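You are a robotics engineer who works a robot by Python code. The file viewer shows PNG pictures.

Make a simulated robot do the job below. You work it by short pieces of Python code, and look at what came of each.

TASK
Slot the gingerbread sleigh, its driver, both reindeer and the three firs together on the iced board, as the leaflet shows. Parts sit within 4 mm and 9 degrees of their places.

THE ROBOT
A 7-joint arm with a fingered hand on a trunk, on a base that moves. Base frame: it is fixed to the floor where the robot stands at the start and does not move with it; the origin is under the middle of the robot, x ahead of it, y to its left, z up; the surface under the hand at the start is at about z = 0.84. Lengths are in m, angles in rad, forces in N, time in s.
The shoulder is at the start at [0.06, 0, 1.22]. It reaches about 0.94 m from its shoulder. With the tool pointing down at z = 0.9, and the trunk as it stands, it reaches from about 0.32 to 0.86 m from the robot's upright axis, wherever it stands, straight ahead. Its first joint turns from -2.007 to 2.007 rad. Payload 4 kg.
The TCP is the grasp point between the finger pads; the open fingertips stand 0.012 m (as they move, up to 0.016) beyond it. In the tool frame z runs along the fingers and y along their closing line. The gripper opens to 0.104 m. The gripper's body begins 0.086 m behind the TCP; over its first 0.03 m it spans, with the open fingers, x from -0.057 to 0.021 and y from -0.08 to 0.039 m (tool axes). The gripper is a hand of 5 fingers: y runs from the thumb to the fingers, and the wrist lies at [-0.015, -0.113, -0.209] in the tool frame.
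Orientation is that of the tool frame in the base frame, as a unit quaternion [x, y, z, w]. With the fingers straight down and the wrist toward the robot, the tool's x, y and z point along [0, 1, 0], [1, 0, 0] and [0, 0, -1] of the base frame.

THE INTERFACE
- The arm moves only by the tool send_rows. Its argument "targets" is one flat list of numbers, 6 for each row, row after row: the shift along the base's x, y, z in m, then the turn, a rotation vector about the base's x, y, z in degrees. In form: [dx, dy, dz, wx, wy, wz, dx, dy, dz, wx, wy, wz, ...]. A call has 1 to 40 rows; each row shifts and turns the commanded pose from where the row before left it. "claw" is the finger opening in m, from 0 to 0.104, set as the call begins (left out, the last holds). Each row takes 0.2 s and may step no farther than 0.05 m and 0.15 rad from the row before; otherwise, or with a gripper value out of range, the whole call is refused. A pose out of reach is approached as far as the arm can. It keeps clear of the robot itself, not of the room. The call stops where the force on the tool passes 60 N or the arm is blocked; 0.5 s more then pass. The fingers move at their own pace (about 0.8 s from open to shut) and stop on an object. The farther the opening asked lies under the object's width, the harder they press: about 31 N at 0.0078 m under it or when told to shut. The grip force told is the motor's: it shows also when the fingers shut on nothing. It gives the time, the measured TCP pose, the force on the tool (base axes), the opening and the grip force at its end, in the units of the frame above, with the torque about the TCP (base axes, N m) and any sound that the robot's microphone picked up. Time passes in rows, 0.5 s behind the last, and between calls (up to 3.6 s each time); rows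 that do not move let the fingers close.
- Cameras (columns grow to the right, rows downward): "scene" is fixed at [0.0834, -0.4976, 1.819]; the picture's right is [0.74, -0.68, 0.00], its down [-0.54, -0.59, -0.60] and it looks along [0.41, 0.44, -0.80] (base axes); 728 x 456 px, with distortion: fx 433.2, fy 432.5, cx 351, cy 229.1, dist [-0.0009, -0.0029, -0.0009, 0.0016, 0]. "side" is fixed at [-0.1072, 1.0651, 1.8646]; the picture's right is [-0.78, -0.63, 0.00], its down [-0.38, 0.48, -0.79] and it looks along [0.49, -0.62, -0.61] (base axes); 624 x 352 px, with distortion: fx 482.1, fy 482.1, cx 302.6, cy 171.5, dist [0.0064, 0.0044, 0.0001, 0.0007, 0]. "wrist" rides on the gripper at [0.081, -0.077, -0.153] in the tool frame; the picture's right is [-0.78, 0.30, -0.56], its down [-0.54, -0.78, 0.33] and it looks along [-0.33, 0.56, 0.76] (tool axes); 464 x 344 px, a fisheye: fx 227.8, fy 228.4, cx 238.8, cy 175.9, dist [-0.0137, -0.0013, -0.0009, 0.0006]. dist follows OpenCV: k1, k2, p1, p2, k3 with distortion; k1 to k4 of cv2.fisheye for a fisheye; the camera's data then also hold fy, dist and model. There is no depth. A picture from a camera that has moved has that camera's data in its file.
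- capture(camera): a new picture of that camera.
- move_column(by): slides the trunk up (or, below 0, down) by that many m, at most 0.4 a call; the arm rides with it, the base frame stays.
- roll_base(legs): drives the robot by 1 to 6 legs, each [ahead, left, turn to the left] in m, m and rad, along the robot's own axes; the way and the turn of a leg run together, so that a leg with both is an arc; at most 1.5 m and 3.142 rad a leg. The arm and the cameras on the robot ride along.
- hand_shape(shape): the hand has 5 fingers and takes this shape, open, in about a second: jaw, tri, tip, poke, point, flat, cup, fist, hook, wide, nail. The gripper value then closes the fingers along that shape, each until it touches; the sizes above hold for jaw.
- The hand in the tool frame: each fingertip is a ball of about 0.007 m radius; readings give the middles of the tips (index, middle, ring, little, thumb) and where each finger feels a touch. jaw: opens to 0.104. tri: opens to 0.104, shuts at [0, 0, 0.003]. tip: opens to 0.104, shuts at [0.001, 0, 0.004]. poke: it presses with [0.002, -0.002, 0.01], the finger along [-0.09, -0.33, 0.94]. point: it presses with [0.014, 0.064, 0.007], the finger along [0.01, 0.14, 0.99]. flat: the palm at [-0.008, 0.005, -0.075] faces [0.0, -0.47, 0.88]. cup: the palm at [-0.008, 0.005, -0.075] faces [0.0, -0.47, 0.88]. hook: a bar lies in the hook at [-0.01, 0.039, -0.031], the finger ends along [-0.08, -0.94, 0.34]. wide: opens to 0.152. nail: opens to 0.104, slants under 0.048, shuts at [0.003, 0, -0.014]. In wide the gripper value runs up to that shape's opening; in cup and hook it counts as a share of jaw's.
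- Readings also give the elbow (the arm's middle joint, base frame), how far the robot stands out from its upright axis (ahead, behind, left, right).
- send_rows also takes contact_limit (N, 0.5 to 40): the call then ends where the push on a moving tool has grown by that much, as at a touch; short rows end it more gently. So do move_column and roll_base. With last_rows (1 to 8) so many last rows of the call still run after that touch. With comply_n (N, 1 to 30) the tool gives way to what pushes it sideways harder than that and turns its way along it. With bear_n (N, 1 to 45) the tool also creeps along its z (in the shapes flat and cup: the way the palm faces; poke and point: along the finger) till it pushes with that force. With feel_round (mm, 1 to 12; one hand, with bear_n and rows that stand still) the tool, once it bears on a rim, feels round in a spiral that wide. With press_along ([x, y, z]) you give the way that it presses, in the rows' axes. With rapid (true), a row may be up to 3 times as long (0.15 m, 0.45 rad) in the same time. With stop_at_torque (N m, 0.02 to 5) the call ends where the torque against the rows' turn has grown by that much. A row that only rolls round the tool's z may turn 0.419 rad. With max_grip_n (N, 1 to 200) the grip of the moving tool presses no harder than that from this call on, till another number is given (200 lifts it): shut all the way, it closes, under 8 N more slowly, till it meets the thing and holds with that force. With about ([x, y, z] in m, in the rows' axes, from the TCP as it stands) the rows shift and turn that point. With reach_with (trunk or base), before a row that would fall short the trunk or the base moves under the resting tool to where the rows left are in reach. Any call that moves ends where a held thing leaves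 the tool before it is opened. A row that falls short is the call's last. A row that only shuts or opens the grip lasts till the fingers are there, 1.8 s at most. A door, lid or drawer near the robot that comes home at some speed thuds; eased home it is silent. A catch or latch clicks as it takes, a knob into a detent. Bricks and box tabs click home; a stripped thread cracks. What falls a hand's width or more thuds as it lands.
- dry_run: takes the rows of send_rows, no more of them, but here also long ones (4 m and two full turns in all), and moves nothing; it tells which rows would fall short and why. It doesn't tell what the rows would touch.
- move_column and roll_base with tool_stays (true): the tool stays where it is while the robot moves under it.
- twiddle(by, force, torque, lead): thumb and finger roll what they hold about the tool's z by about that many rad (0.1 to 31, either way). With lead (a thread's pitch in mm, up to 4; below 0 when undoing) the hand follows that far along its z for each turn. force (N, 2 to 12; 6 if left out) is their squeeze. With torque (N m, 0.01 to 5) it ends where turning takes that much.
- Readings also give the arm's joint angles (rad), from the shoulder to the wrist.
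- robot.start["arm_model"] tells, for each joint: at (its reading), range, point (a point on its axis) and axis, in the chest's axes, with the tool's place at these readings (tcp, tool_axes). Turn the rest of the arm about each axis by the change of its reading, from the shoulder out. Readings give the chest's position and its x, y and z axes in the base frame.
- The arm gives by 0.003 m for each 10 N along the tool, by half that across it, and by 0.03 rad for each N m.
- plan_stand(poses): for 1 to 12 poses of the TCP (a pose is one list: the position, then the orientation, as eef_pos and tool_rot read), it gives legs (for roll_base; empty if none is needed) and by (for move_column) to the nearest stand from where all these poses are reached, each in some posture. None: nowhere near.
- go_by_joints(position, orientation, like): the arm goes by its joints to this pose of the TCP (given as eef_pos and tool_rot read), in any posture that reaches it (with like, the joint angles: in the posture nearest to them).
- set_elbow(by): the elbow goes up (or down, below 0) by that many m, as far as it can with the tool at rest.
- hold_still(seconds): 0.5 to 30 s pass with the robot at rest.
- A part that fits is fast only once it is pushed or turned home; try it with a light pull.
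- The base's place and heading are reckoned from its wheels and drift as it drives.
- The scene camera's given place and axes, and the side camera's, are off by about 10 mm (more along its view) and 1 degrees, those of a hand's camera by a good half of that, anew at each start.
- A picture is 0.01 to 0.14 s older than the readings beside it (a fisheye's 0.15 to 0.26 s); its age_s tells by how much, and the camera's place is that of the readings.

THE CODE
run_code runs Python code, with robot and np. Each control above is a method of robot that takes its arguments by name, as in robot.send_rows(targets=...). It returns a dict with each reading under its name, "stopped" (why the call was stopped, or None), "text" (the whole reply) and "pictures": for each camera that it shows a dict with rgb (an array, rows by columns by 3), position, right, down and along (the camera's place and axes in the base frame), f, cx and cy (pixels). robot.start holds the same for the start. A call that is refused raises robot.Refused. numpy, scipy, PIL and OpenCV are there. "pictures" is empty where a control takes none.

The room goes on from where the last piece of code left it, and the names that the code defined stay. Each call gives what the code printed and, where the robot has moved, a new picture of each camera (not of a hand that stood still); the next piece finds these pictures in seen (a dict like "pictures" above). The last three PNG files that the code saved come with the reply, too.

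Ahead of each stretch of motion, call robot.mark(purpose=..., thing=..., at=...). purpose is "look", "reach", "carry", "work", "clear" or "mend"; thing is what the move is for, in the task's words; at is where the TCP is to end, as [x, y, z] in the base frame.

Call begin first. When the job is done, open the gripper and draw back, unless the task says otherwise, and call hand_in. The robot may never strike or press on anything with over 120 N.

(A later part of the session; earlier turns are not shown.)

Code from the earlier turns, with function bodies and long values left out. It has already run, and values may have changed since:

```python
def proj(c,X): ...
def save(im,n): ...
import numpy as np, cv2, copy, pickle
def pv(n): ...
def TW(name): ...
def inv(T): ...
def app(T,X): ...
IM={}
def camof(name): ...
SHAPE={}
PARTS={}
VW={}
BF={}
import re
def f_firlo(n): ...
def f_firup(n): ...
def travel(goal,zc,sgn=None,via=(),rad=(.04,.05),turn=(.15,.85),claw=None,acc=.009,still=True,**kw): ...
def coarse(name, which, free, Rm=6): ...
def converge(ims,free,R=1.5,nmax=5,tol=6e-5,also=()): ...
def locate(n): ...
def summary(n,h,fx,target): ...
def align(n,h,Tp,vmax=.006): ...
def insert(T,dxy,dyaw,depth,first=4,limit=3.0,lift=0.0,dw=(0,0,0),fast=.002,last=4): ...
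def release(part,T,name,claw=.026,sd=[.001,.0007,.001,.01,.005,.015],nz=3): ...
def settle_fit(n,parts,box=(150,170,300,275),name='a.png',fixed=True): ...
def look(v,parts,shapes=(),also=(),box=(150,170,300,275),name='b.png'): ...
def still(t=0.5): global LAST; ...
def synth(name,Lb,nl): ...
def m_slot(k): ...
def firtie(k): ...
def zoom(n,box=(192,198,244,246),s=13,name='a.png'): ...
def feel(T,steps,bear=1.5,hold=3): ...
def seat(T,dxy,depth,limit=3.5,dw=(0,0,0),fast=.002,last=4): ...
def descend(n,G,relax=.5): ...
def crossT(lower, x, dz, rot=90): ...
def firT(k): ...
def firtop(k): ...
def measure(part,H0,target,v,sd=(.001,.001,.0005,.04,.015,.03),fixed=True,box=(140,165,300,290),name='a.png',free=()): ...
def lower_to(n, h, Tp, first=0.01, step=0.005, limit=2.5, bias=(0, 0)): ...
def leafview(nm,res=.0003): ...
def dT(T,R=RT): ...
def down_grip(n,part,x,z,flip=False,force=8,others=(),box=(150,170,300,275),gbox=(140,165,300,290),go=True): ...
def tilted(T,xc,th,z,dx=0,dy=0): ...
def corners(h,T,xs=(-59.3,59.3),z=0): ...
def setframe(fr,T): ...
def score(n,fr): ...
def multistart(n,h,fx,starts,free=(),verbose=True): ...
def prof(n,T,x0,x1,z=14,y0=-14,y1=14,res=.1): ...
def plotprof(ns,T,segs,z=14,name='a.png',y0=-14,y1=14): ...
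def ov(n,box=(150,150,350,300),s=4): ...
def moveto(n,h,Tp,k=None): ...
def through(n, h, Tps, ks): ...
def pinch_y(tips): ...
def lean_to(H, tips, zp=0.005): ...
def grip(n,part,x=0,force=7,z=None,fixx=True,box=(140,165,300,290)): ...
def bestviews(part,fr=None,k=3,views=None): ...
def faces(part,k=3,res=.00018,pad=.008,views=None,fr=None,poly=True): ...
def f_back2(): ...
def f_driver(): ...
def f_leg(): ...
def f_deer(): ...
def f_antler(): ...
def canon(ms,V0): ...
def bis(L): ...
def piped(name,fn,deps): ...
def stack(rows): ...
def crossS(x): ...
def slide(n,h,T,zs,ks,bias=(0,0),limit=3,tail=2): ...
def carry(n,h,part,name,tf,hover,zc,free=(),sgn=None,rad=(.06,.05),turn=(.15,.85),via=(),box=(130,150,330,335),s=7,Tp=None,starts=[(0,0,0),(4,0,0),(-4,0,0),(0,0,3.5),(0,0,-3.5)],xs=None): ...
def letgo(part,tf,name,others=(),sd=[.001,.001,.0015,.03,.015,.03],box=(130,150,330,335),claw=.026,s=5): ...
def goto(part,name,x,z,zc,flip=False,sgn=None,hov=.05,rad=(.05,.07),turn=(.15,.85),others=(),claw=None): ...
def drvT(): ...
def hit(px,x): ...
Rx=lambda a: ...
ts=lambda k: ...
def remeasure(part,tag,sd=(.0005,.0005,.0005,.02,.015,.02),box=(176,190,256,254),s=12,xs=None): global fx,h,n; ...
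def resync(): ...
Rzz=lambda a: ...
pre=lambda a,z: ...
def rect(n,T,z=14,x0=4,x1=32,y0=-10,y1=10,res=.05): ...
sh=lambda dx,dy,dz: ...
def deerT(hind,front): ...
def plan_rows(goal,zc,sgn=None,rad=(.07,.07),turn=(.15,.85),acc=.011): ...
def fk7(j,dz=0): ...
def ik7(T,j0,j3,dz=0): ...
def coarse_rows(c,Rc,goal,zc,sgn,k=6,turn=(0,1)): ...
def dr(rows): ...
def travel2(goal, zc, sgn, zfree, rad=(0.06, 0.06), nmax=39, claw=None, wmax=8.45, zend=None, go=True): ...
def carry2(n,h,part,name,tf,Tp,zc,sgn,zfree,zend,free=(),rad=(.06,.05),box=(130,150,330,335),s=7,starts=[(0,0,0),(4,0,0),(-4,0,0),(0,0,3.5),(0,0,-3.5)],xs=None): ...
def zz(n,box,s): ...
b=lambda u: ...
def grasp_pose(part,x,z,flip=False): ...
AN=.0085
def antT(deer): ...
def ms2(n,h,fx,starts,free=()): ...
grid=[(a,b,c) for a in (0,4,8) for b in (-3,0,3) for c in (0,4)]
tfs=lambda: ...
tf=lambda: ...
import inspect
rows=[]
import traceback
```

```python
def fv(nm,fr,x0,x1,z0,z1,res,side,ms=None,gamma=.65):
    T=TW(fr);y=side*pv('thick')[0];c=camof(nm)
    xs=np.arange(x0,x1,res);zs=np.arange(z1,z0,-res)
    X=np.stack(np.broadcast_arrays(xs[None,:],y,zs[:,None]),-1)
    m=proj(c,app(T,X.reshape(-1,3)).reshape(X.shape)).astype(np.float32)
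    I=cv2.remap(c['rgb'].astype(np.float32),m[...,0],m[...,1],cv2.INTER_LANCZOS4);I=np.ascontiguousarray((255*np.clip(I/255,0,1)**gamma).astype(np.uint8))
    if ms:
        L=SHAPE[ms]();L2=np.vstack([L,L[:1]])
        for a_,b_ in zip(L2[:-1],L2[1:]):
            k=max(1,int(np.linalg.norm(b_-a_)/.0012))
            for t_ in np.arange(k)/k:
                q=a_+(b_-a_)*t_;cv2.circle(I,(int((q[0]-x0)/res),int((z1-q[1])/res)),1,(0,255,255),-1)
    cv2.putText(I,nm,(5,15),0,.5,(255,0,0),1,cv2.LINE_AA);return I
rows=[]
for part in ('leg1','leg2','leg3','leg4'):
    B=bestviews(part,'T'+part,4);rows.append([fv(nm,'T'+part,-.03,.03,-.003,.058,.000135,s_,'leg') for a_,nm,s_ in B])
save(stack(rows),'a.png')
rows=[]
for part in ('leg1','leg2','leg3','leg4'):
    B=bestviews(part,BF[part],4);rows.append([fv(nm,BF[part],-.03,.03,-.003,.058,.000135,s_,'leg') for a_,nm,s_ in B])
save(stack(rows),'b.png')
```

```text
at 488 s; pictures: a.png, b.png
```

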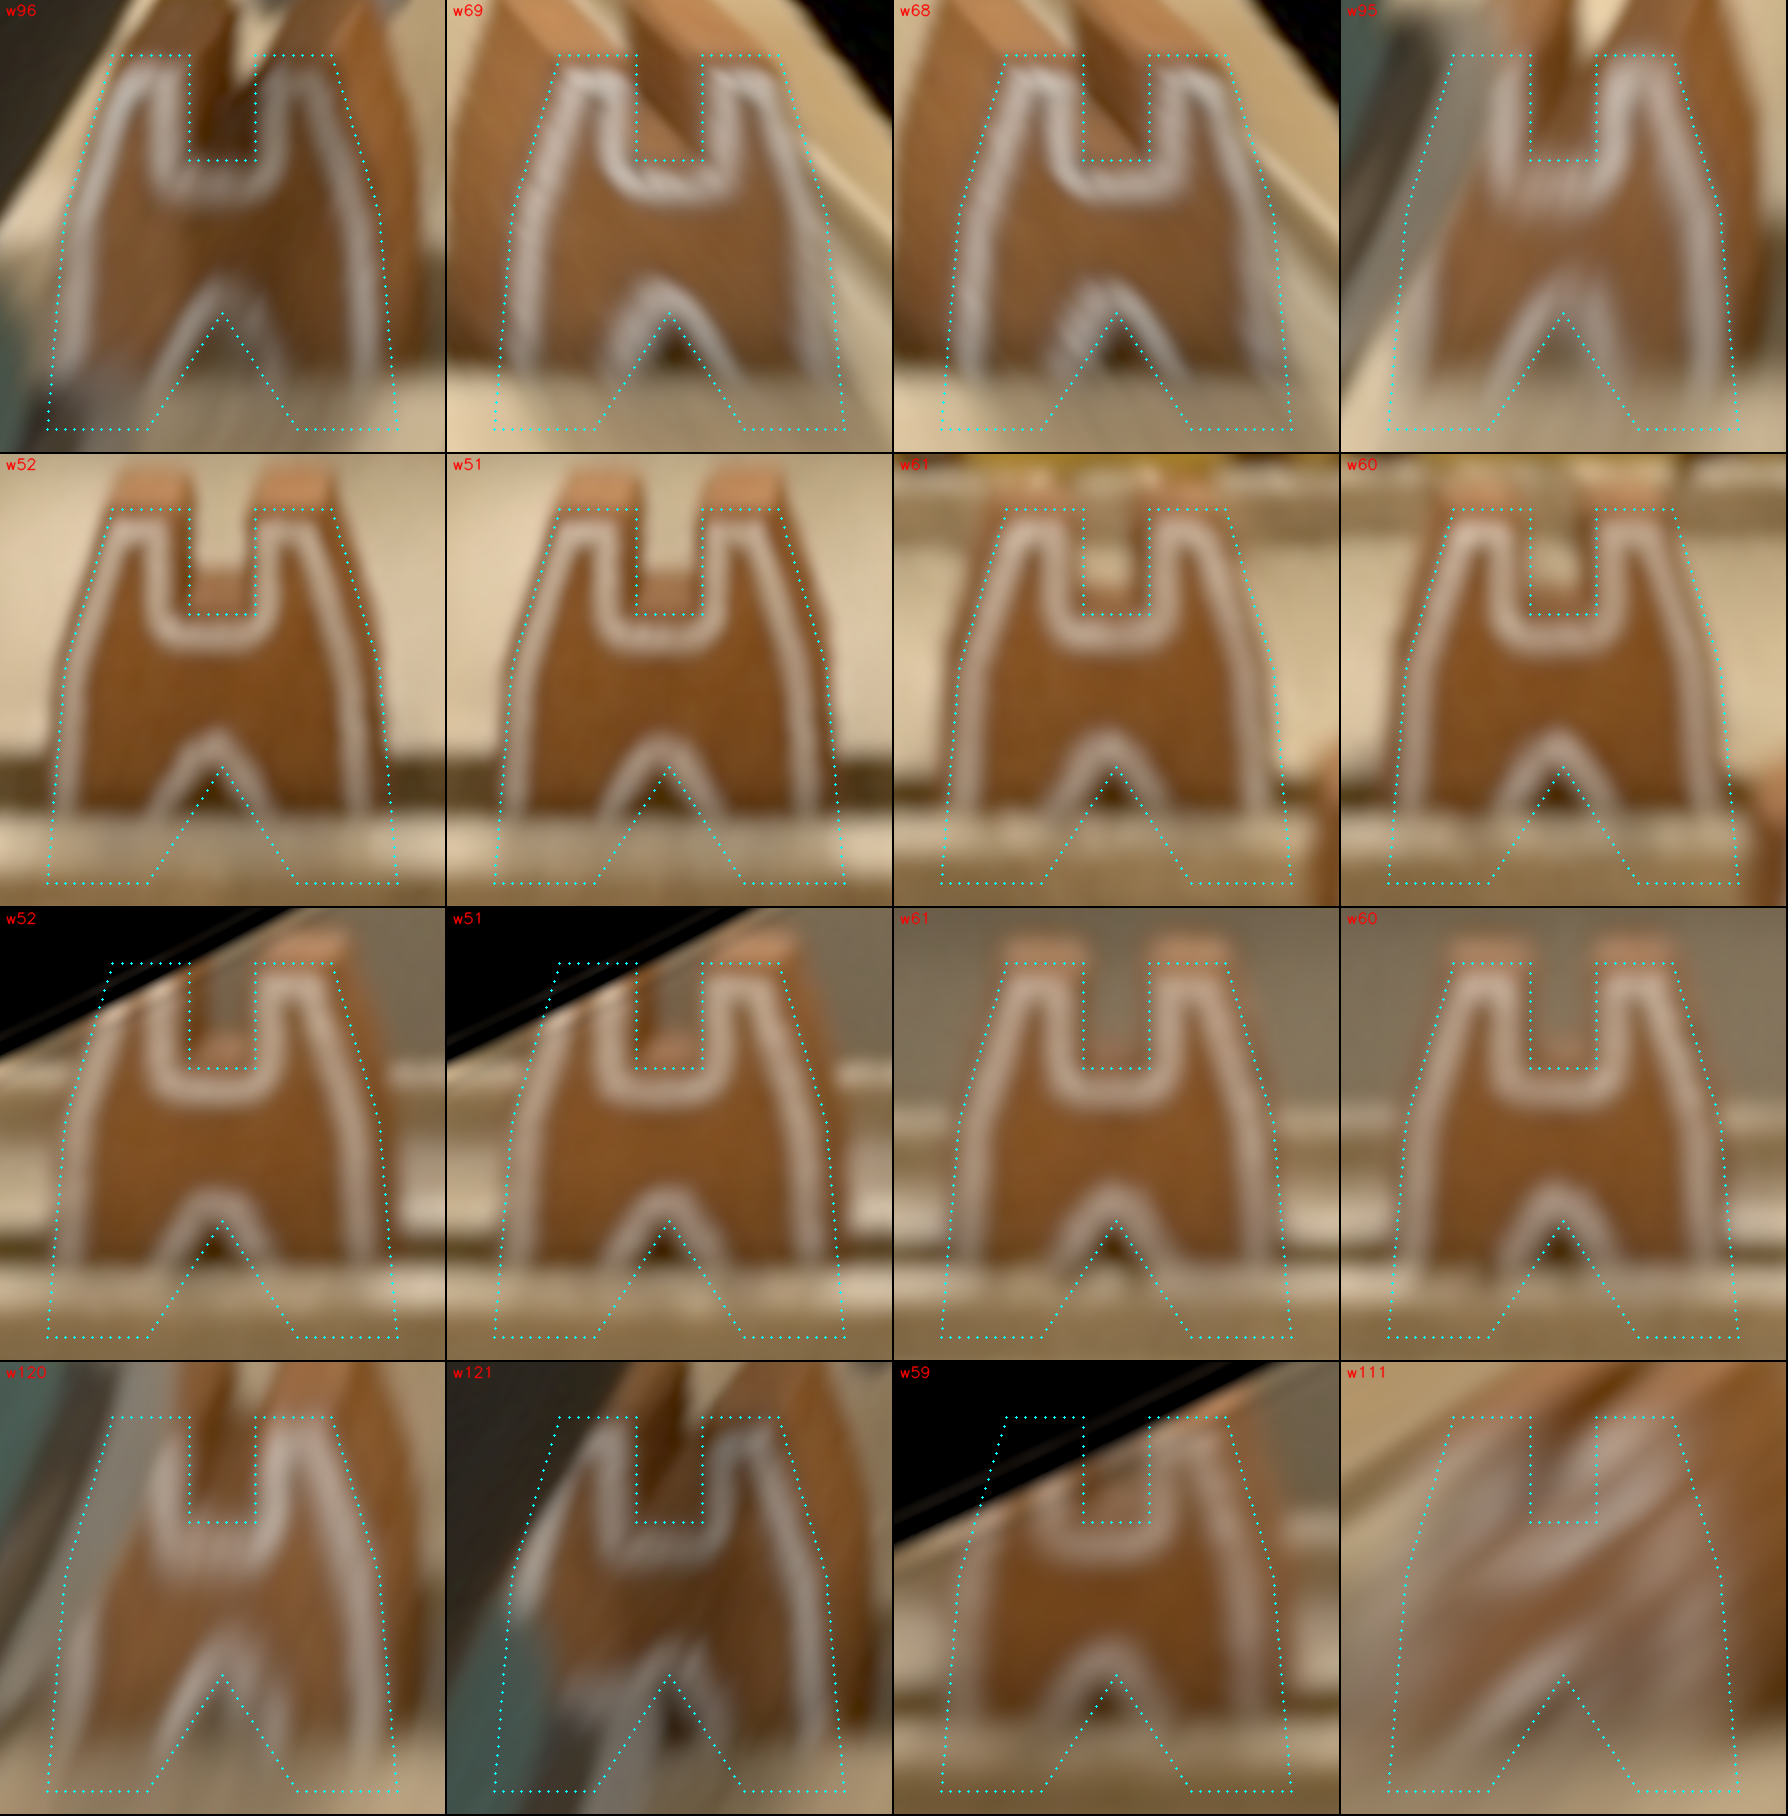

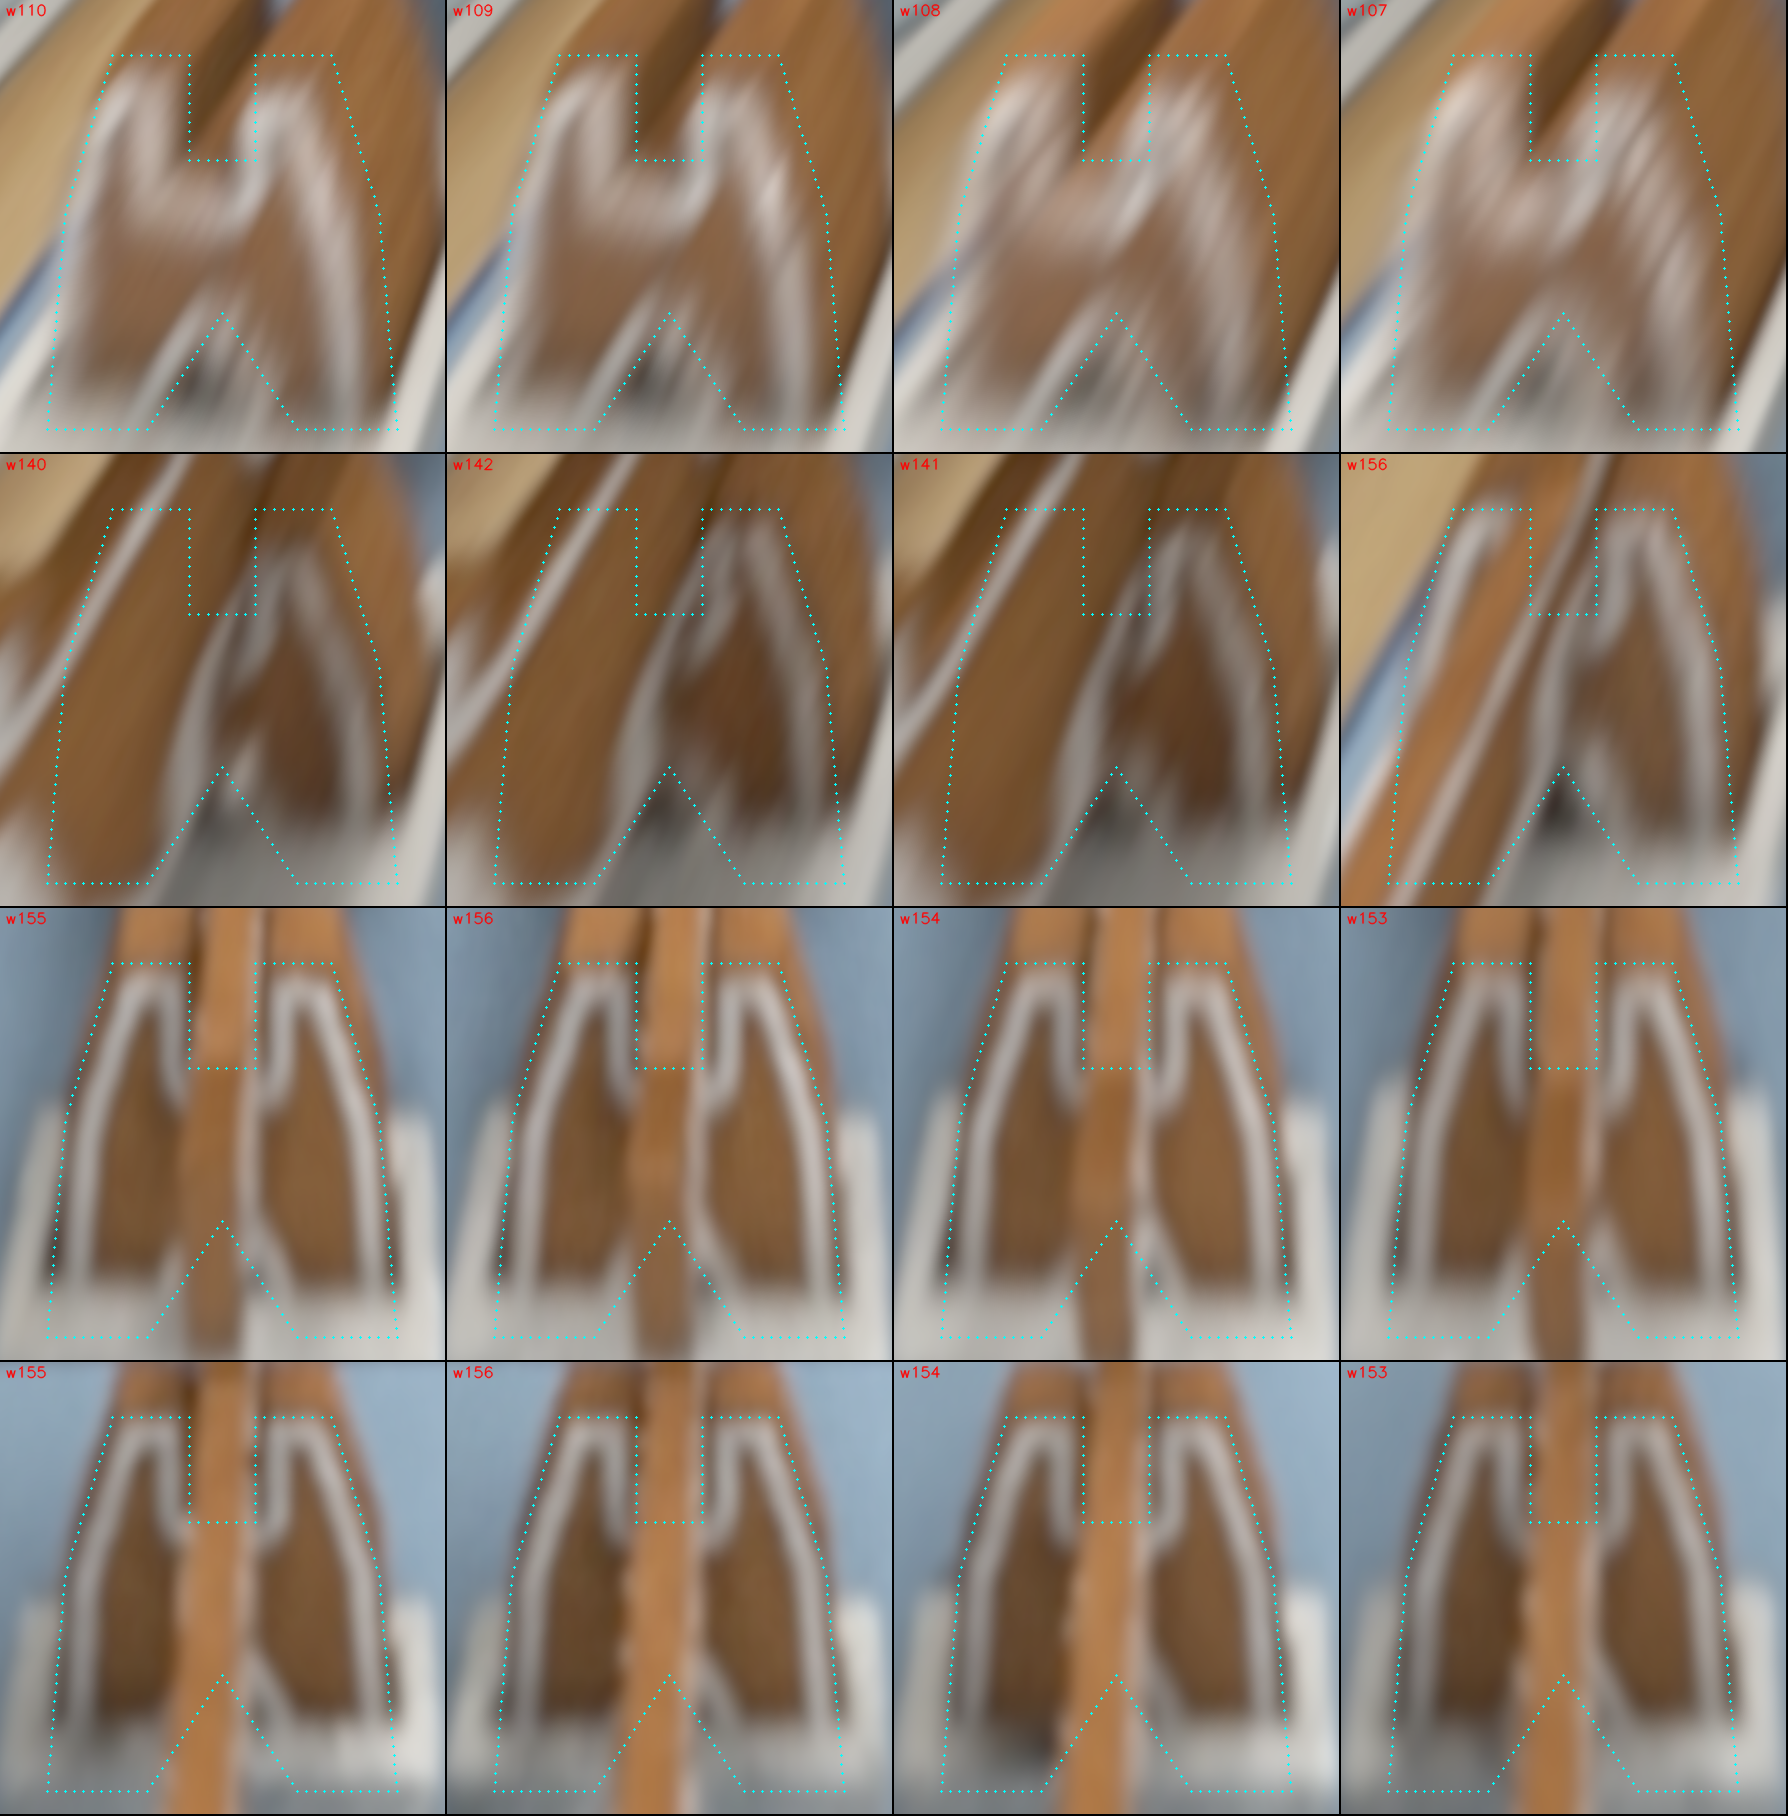

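```python
rows=[]
for part in ('deerA','deerB'):
    B=bestviews(part,'T'+part,4);ims=[fv(nm,'T'+part,-.068,.052,-.005,.064,.000135,s_,'deer') for a_,nm,s_ in B];rows+= [ims[:2],ims[2:]]
save(stack([r for r in rows if r]),'a.png')
rows=[]
for part in ('deerA','deerB'):
    B=bestviews(part,BF[part],4);ims=[fv(nm,BF[part],-.068,.052,-.012,.058,.000135,s_,'deer') for a_,nm,s_ in B];rows+= [ims[:2],ims[2:]]
save(stack([r for r in rows if r]),'b.png')
print([k for k in IM if re.fullmatch(r'w1[3-6]\d',k)])
for k in IM:
    if re.fullmatch(r'w1[3-6]\d',k): print(k,VW[k].get('tag'),[o for o in IM[k]['objs'] if o[0]=='deer'])
```

```text
['w130', 'w131', 'w132', 'w133', 'w134', 'w135', 'w136', 'w137', 'w138', 'w139', 'w140', 'w141', 'w142', 'w143', 'w144', 'w145', 'w146', 'w147', 'w148', 'w149', 'w150', 'w151', 'w152', 'w153', 'w154', 'w155', 'w156', 'w157', 'w158', 'w159', 'w160', 'w161', 'w162', 'w163', 'w164', 'w165', 'w166']
w130 leg4 eased [('deer', 'TdeerA', True), ('deer', 'TdeerB', True)]
w131 leg4 dip [('deer', 'TdeerA', True), ('deer', 'TdeerB', True)]
w132 leg4 felt [('deer', 'TdeerA', True), ('deer', 'TdeerB', True)]
w133 leg4 in [('deer', 'TdeerA', True), ('deer', 'TdeerB', True)]
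w134 released leg4 [('deer', 'TdeerA', True), ('deer', 'TdeerB', True)]
w135 over deerA [('deer', 'TdeerA', True), ('deer', 'TdeerB', True)]
w136 at deerA [('deer', 'TdeerA', True), ('deer', 'TdeerB', True)]
w137 closed deerA [('deer', 'TdeerB', True), ('deer', 'Hh82w137', 1)]
w138 deerA hover [('deer', 'TdeerB', True), ('deer', 'Hh83w138', 1)]
w139 deerA low [('deer', 'TdeerB', True), ('deer', 'Hh84w139', 1)]
w140 deerA in [('deer', 'TdeerB', True), ('deer', 'Hh85w140', 1)]
w141 deerA pressed [('deer', 'TdeerB', True), ('deer', 'Hh86w141', 1)]
w142 released deerA [('deer', 'TdeerB', True), ('deer', 'BdeerA', 1)]
w143 over deerB [('deer', 'TdeerB', True), ('deer', 'BdeerA', 1)]
w144 at deerB [('deer', 'TdeerB', True), ('deer', 'BdeerA', 1)]
w145 closed deerB [('deer', 'BdeerA', 1), ('deer', 'Hh87w145', 1)]
w146 deerB hover [('deer', 'BdeerA', 1), ('deer', 'Hh88w146', 1)]
w147 deerB low [('deer', 'BdeerA', 1), ('deer', 'Hh89w147', 1)]
w148 deerB in [('deer', 'BdeerA', 1), ('deer', 'Hh90w148', 1)]
w149 released deerB [('deer', 'BdeerA', 1), ('deer', 'BdeerB', 1)]
w150 over ant1 [('deer', 'BdeerA', 1), ('deer', 'BdeerB', 1)]
w151 at ant1 [('deer', 'BdeerA', 1), ('deer', 'BdeerB', 1)]
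w152 closed ant1 [('deer', 'BdeerA', 1), ('deer', 'BdeerB', 1)]
w153 ant1 hover [('deer', 'BdeerA', 1), ('deer', 'BdeerB', 1)]
w154 ant1 low [('deer', 'BdeerA', 1), ('deer', 'BdeerB', 1)]
w155 ant1 in [('deer', 'BdeerA', 1), ('deer', 'BdeerB', 1)]
w156 released ant1 [('deer', 'BdeerA', 1), ('deer', 'BdeerB', 1)]
w157 over ant2 [('deer', 'BdeerA', 1), ('deer', 'BdeerB', 1)]
w158 at ant2 [('deer', 'BdeerA', 1), ('deer', 'BdeerB', 1)]
w159 closed ant2 [('deer', 'BdeerA', 1), ('deer', 'BdeerB', 1)]
w160 ant2 hover [('deer', 'BdeerA', 1), ('deer', 'BdeerB', 1)]
w161 ant2 low [('deer', 'BdeerA', 1), ('deer', 'BdeerB', 1)]
w162 ant2 low2 [('deer', 'BdeerA', 1), ('deer', 'BdeerB', 1)]
w163 ant2 low3 [('deer', 'BdeerA', 1), ('deer', 'BdeerB', 1)]
w164 ant2 in [('deer', 'BdeerA', 1), ('deer', 'BdeerB', 1)]
w165 ant2 lowered [('deer', 'BdeerA', 1), ('deer', 'BdeerB', 1)]
w166 released ant2 [('deer', 'BdeerA', 1), ('deer', 'BdeerB', 1)]
at 488 s; pictures: a.png, b.png
```

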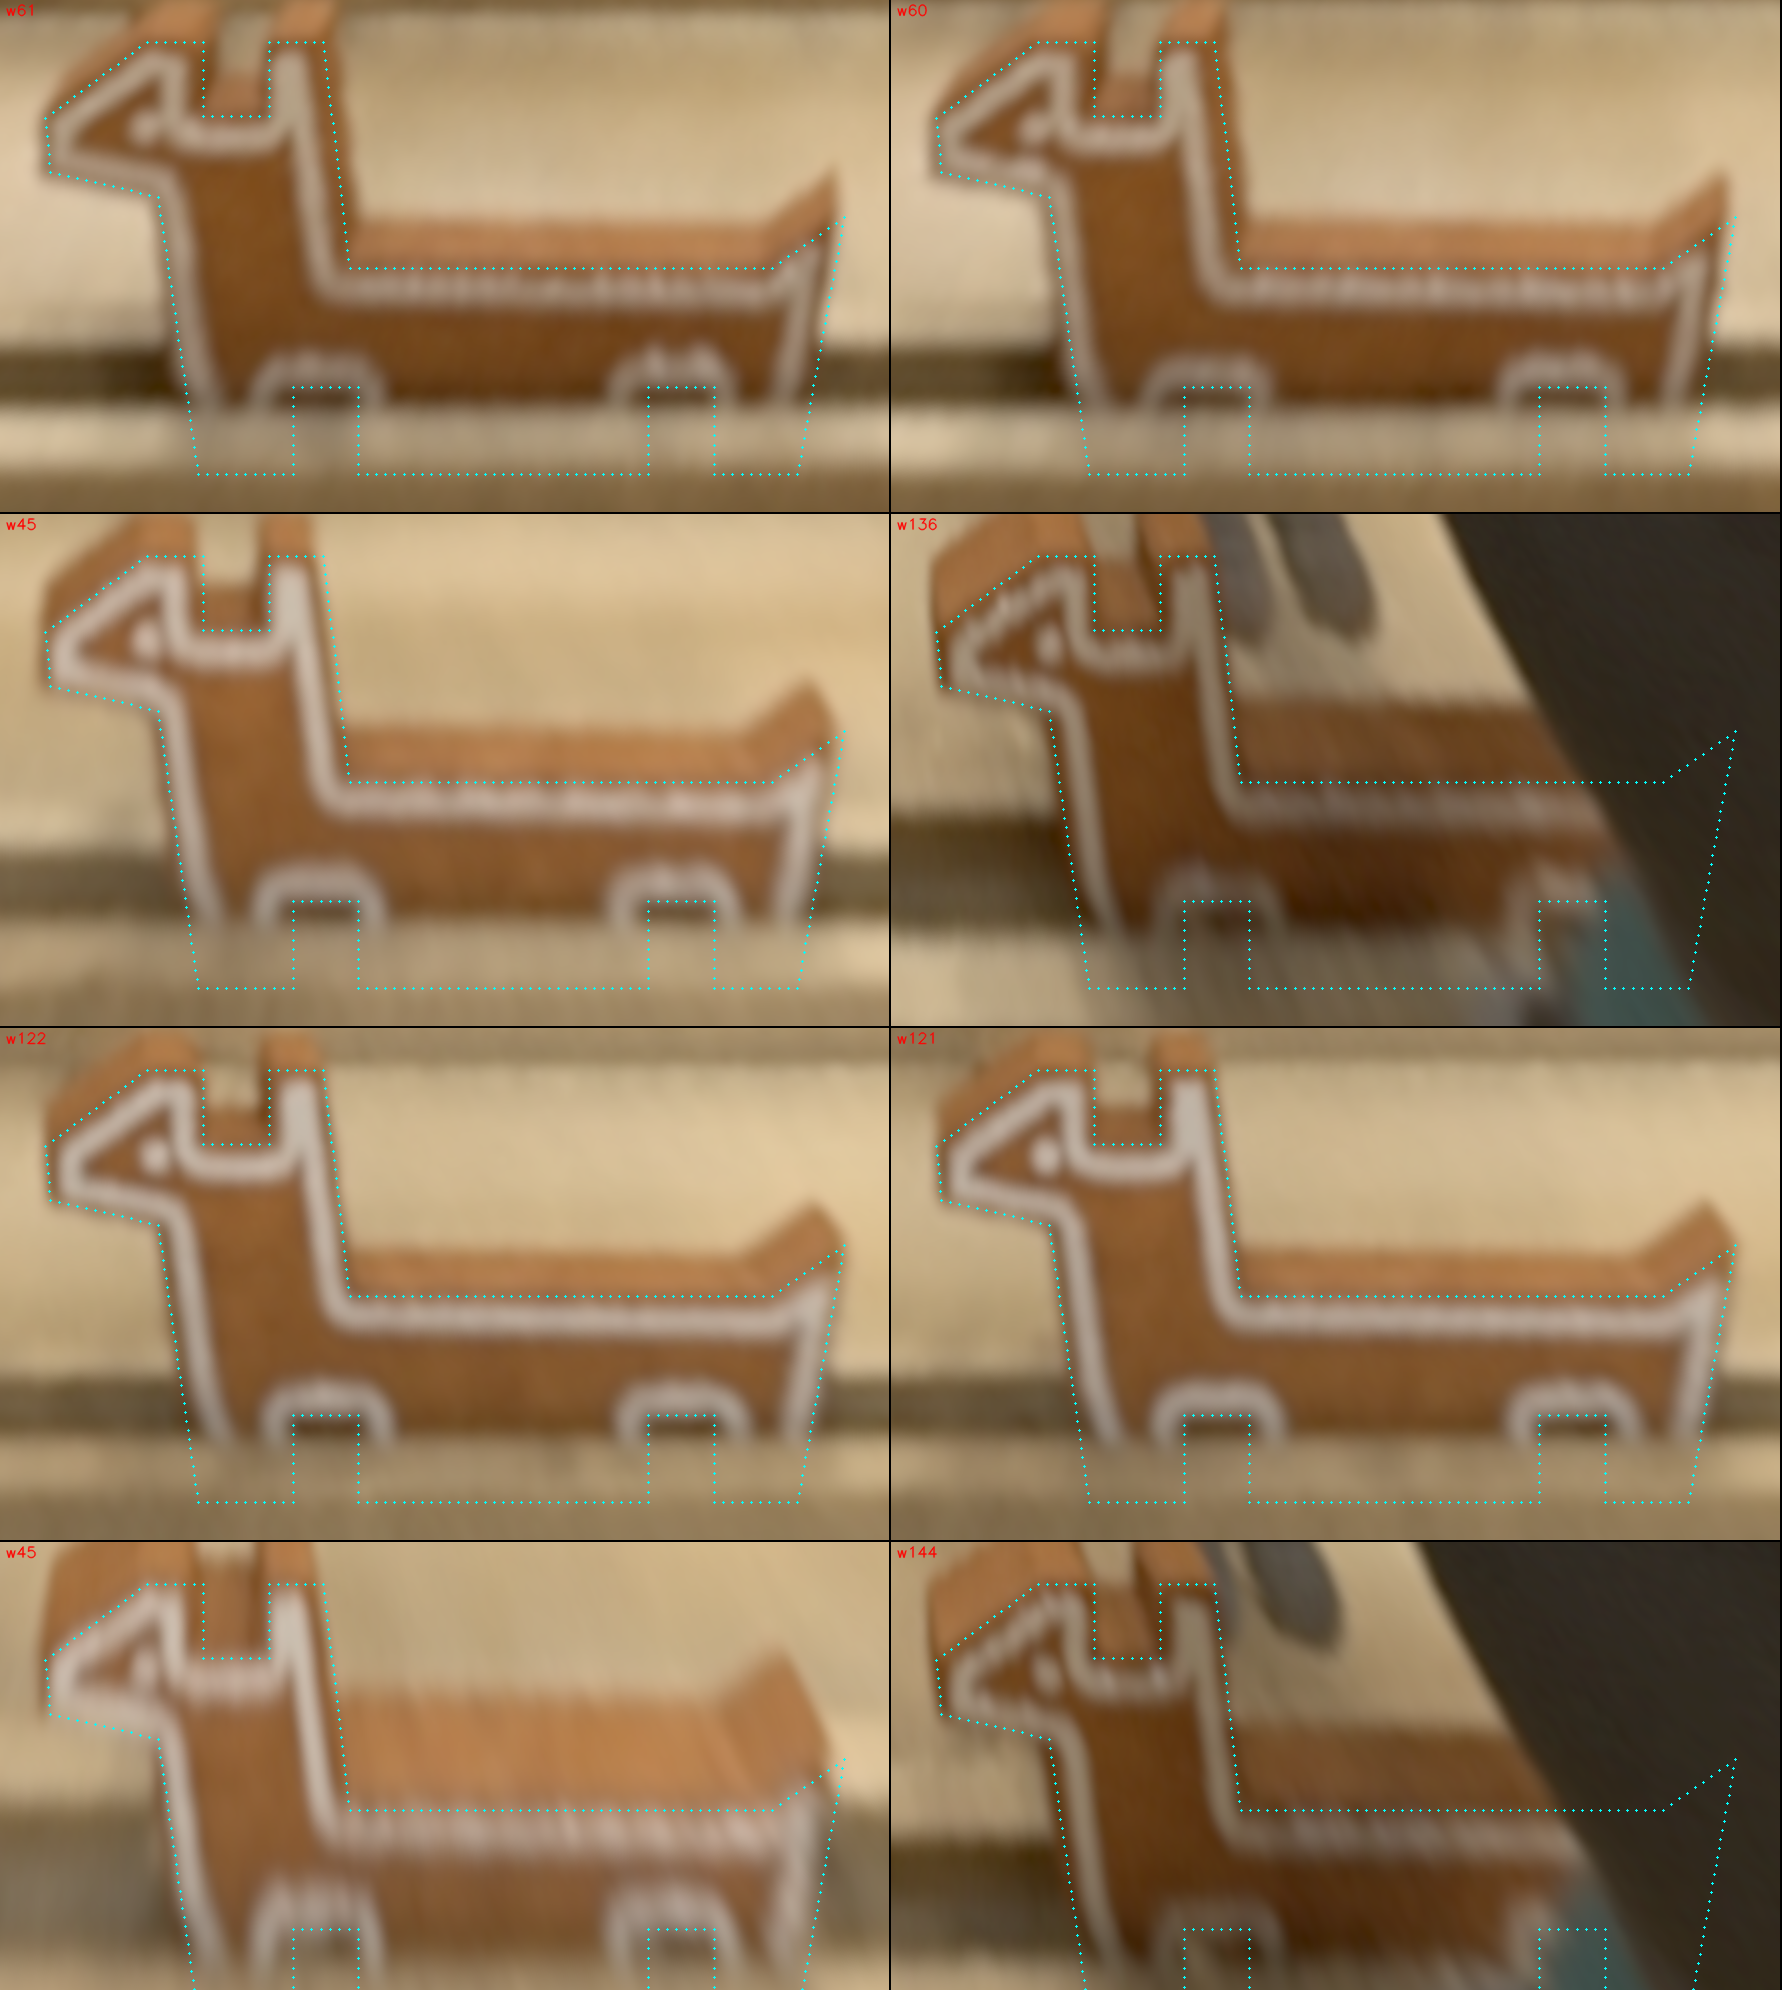

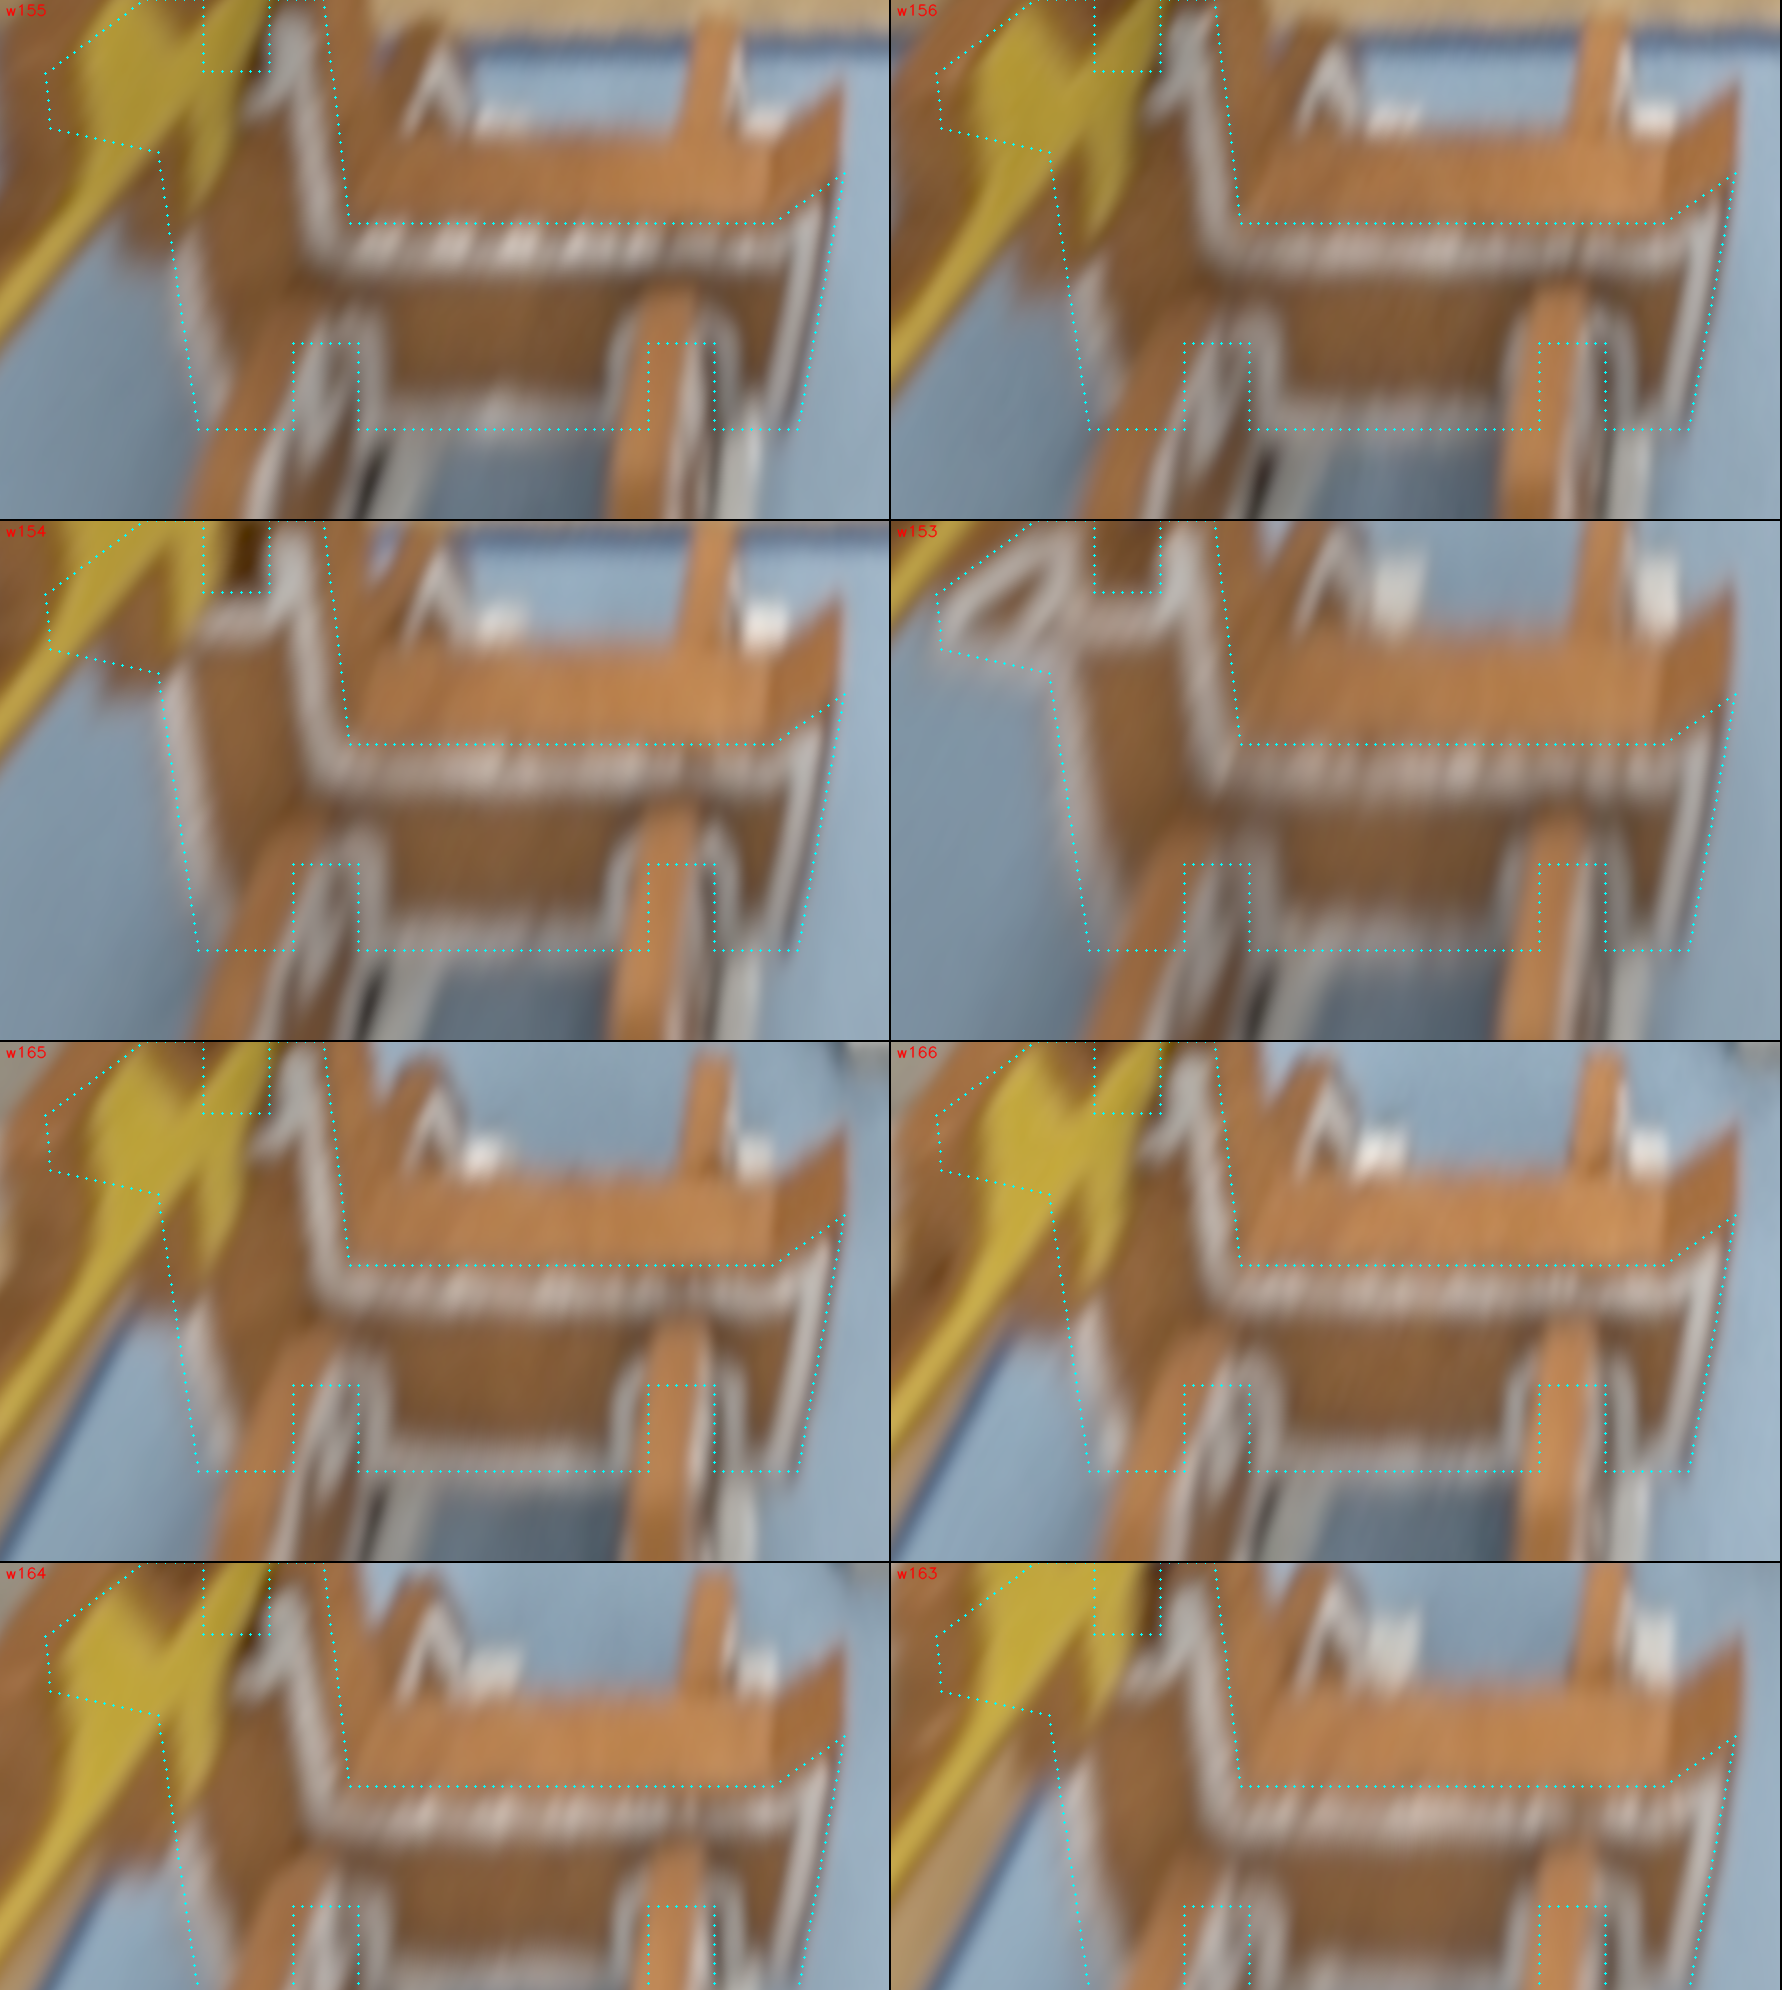

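```python
for k in ('firLlo','firLup','slA','seat','dash','back','driver'):
    L=SHAPE[PARTS[k]]();print(k,(L*1e3).round(1).tolist())
def notches(part):
    L=SHAPE[PARTS[part]]();out=[];g=pv('notch')[0]
    for i in range(len(L)):
        a,b=L[i],L[(i+1)%len(L)]
        if abs(a[1]-b[1])<1e-6 and abs(abs(a[0]-b[0])-2*g)<2e-4: out.append((a+b)/2)
    return [app(inv(TW('board'))@TW(BF[part]),[q[0],0,q[1]]) for q in out]
N={k:notches(k) for k in BF}
ks=list(BF)
for i,a in enumerate(ks):
    for b_ in ks[i+1:]:
        for p_ in N[a]:
            for q_ in N[b_]:
                if np.linalg.norm(p_-q_)<.008: print(a,b_,((q_-p_)*1e3).round(1),round(p_[2]*1e3,1))
print(pv('notch'),pv('thick'))
```

```text
firLlo [[25.7, 0.0], [25.7, 11.9], [45.5, 11.9], [24.3, 51.1], [35.3, 51.1], [14.7, 85.5], [24.1, 85.5], [10.5, 100.3], [4.6, 100.3], [4.6, 55.5], [-4.6, 55.5], [-4.6, 100.3], [-10.5, 100.3], [-24.1, 85.5], [-14.7, 85.5], [-35.3, 51.1], [-24.3, 51.1], [-45.5, 11.9], [-25.7, 11.9], [-25.7, 0.0]]
firLup [[4.6, 45.1], [4.6, 0.0], [46.5, 0.0], [23.9, 39.2], [35.0, 39.2], [15.2, 73.0], [24.2, 73.0], [0.0, 107.8], [-24.2, 73.0], [-15.2, 73.0], [-35.0, 39.2], [-23.9, 39.2], [-46.5, 0.0], [-4.6, 0.0], [-4.6, 45.1]]
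slA [[-59.4, 0.0], [59.3, 0.0], [59.3, 10.6], [73.4, 29.4], [79.3, 70.5], [63.8, 70.5], [58.5, 48.2], [49.4, 48.2], [49.4, 47.9], [49.4, 30.2], [40.5, 30.2], [40.5, 47.9], [40.5, 48.2], [4.4, 48.2], [4.4, 47.9], [4.4, 30.2], [-4.4, 30.2], [-4.4, 47.9], [-4.4, 48.2], [-40.5, 48.2], [-40.5, 47.9], [-40.5, 30.2], [-49.4, 30.2], [-49.4, 47.9], [-49.4, 48.2], [-58.2, 48.2], [-66.0, 54.3], [-79.5, 50.5], [-75.6, 23.2], [-59.4, 10.6]]
seat [[25.5, 0.0], [25.5, 0.3], [25.5, 15.2], [34.3, 15.2], [34.3, 0.3], [34.3, 0.0], [45.5, 0.0], [45.5, 32.6], [4.4, 32.6], [4.4, 32.3], [4.4, 18.6], [-4.4, 18.6], [-4.4, 32.3], [-4.4, 32.6], [-45.5, 32.6], [-45.5, 0.0], [-34.3, 0.0], [-34.3, 0.3], [-34.3, 15.2], [-25.5, 15.2], [-25.5, 0.3], [-25.5, 0.0]]
dash [[25.5, 0.0], [25.5, 0.3], [25.5, 15.2], [34.3, 15.2], [34.3, 0.3], [34.3, 0.0], [45.5, 0.0], [45.5, 32.5], [23.3, 36.9], [0.0, 50.3], [-23.3, 36.9], [-45.5, 32.5], [-45.5, 0.0], [-34.3, 0.0], [-34.3, 0.3], [-34.3, 15.2], [-25.5, 15.2], [-25.5, 0.3], [-25.5, 0.0]]
back [[25.5, 0.0], [25.5, 0.3], [25.5, 15.2], [34.3, 15.2], [34.3, 0.3], [34.3, 0.0], [45.5, 0.0], [45.5, 42.9], [33.8, 60.7], [16.4, 65.6], [0.0, 70.5], [-16.4, 65.6], [-33.8, 60.7], [-45.5, 42.9], [-45.5, 0.0], [-34.3, 0.0], [-34.3, 0.3], [-34.3, 15.2], [-25.5, 15.2], [-25.5, 0.3], [-25.5, 0.0]]
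driver [[4.4, 13.2], [4.4, 0.0], [19.3, 0.0], [15.3, 34.8], [29.2, 43.5], [27.8, 52.1], [8.2, 50.4], [14.3, 60.7], [13.7, 72.4], [0.0, 80.2], [-13.7, 72.4], [-14.3, 60.7], [-8.2, 50.4], [-27.8, 52.1], [-29.2, 43.5], [-15.3, 34.8], [-19.3, 0.0], [-4.4, 0.0], [-4.4, 13.2]]
slA seat [-0.1 -0.7  0.9] 35.7
slA dash [-0.2  0.2  1.1] 35.8
slA back [ 0.4 -0.   0.1] 35.7
slB seat [ 0.1 -0.1  1.8] 35.5
slB dash [-0.5 -0.   1.2] 35.4
slB back [1.1 0.3 0.6] 35.6
seat driver [-0.2 -0.   0.5] 40.4
leg1 deerA [ 0.3 -1.   2.5] 42.1
leg2 deerA [ 0.2 -0.7  3.2] 41.5
leg3 deerB [-1.4 -0.3  2.8] 42.2
leg4 deerB [-0.5  0.3  3.2] 41.6
deerA ant1 [ 0.6  0.1 -0.2] 81.3
deerB ant2 [-0.2  0.2  0.9] 81.4
[0.0044271 0.00002   0.0003   ] [0.00321186 0.000267   0.00244817]
at 488 s; pictures: none, as the robot has not moved
```

```python
rows=[]
for pair in (('w138','w139'),('w140','w141'),('w146','w147'),('w148','w145')):
    r_=[]
    for nm in pair:
        fr=[o[1] for o in IM[nm]['objs'] if o[0]=='deer' and o[1].startswith('H')][0]
        cp=app(inv(TW(fr)),camof(nm)['position']);print(nm,(cp*1e3).round(0))
        r_.append(fv(nm,fr,-.068,.052,-.016,.048,.000135,np.sign(cp[1]),'deer'))
    rows.append(r_)
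save(stack(rows),'a.png')
```

```text
w138 [-81. -78. 171.]
w139 [-82. -76. 171.]
w140 [-82. -78. 170.]
w141 [-80. -78. 171.]
w146 [-82. -76. 173.]
w147 [-81. -78. 173.]
w148 [-80. -75. 175.]
w145 [-83. -82. 170.]
at 488 s; pictures: a.png
```

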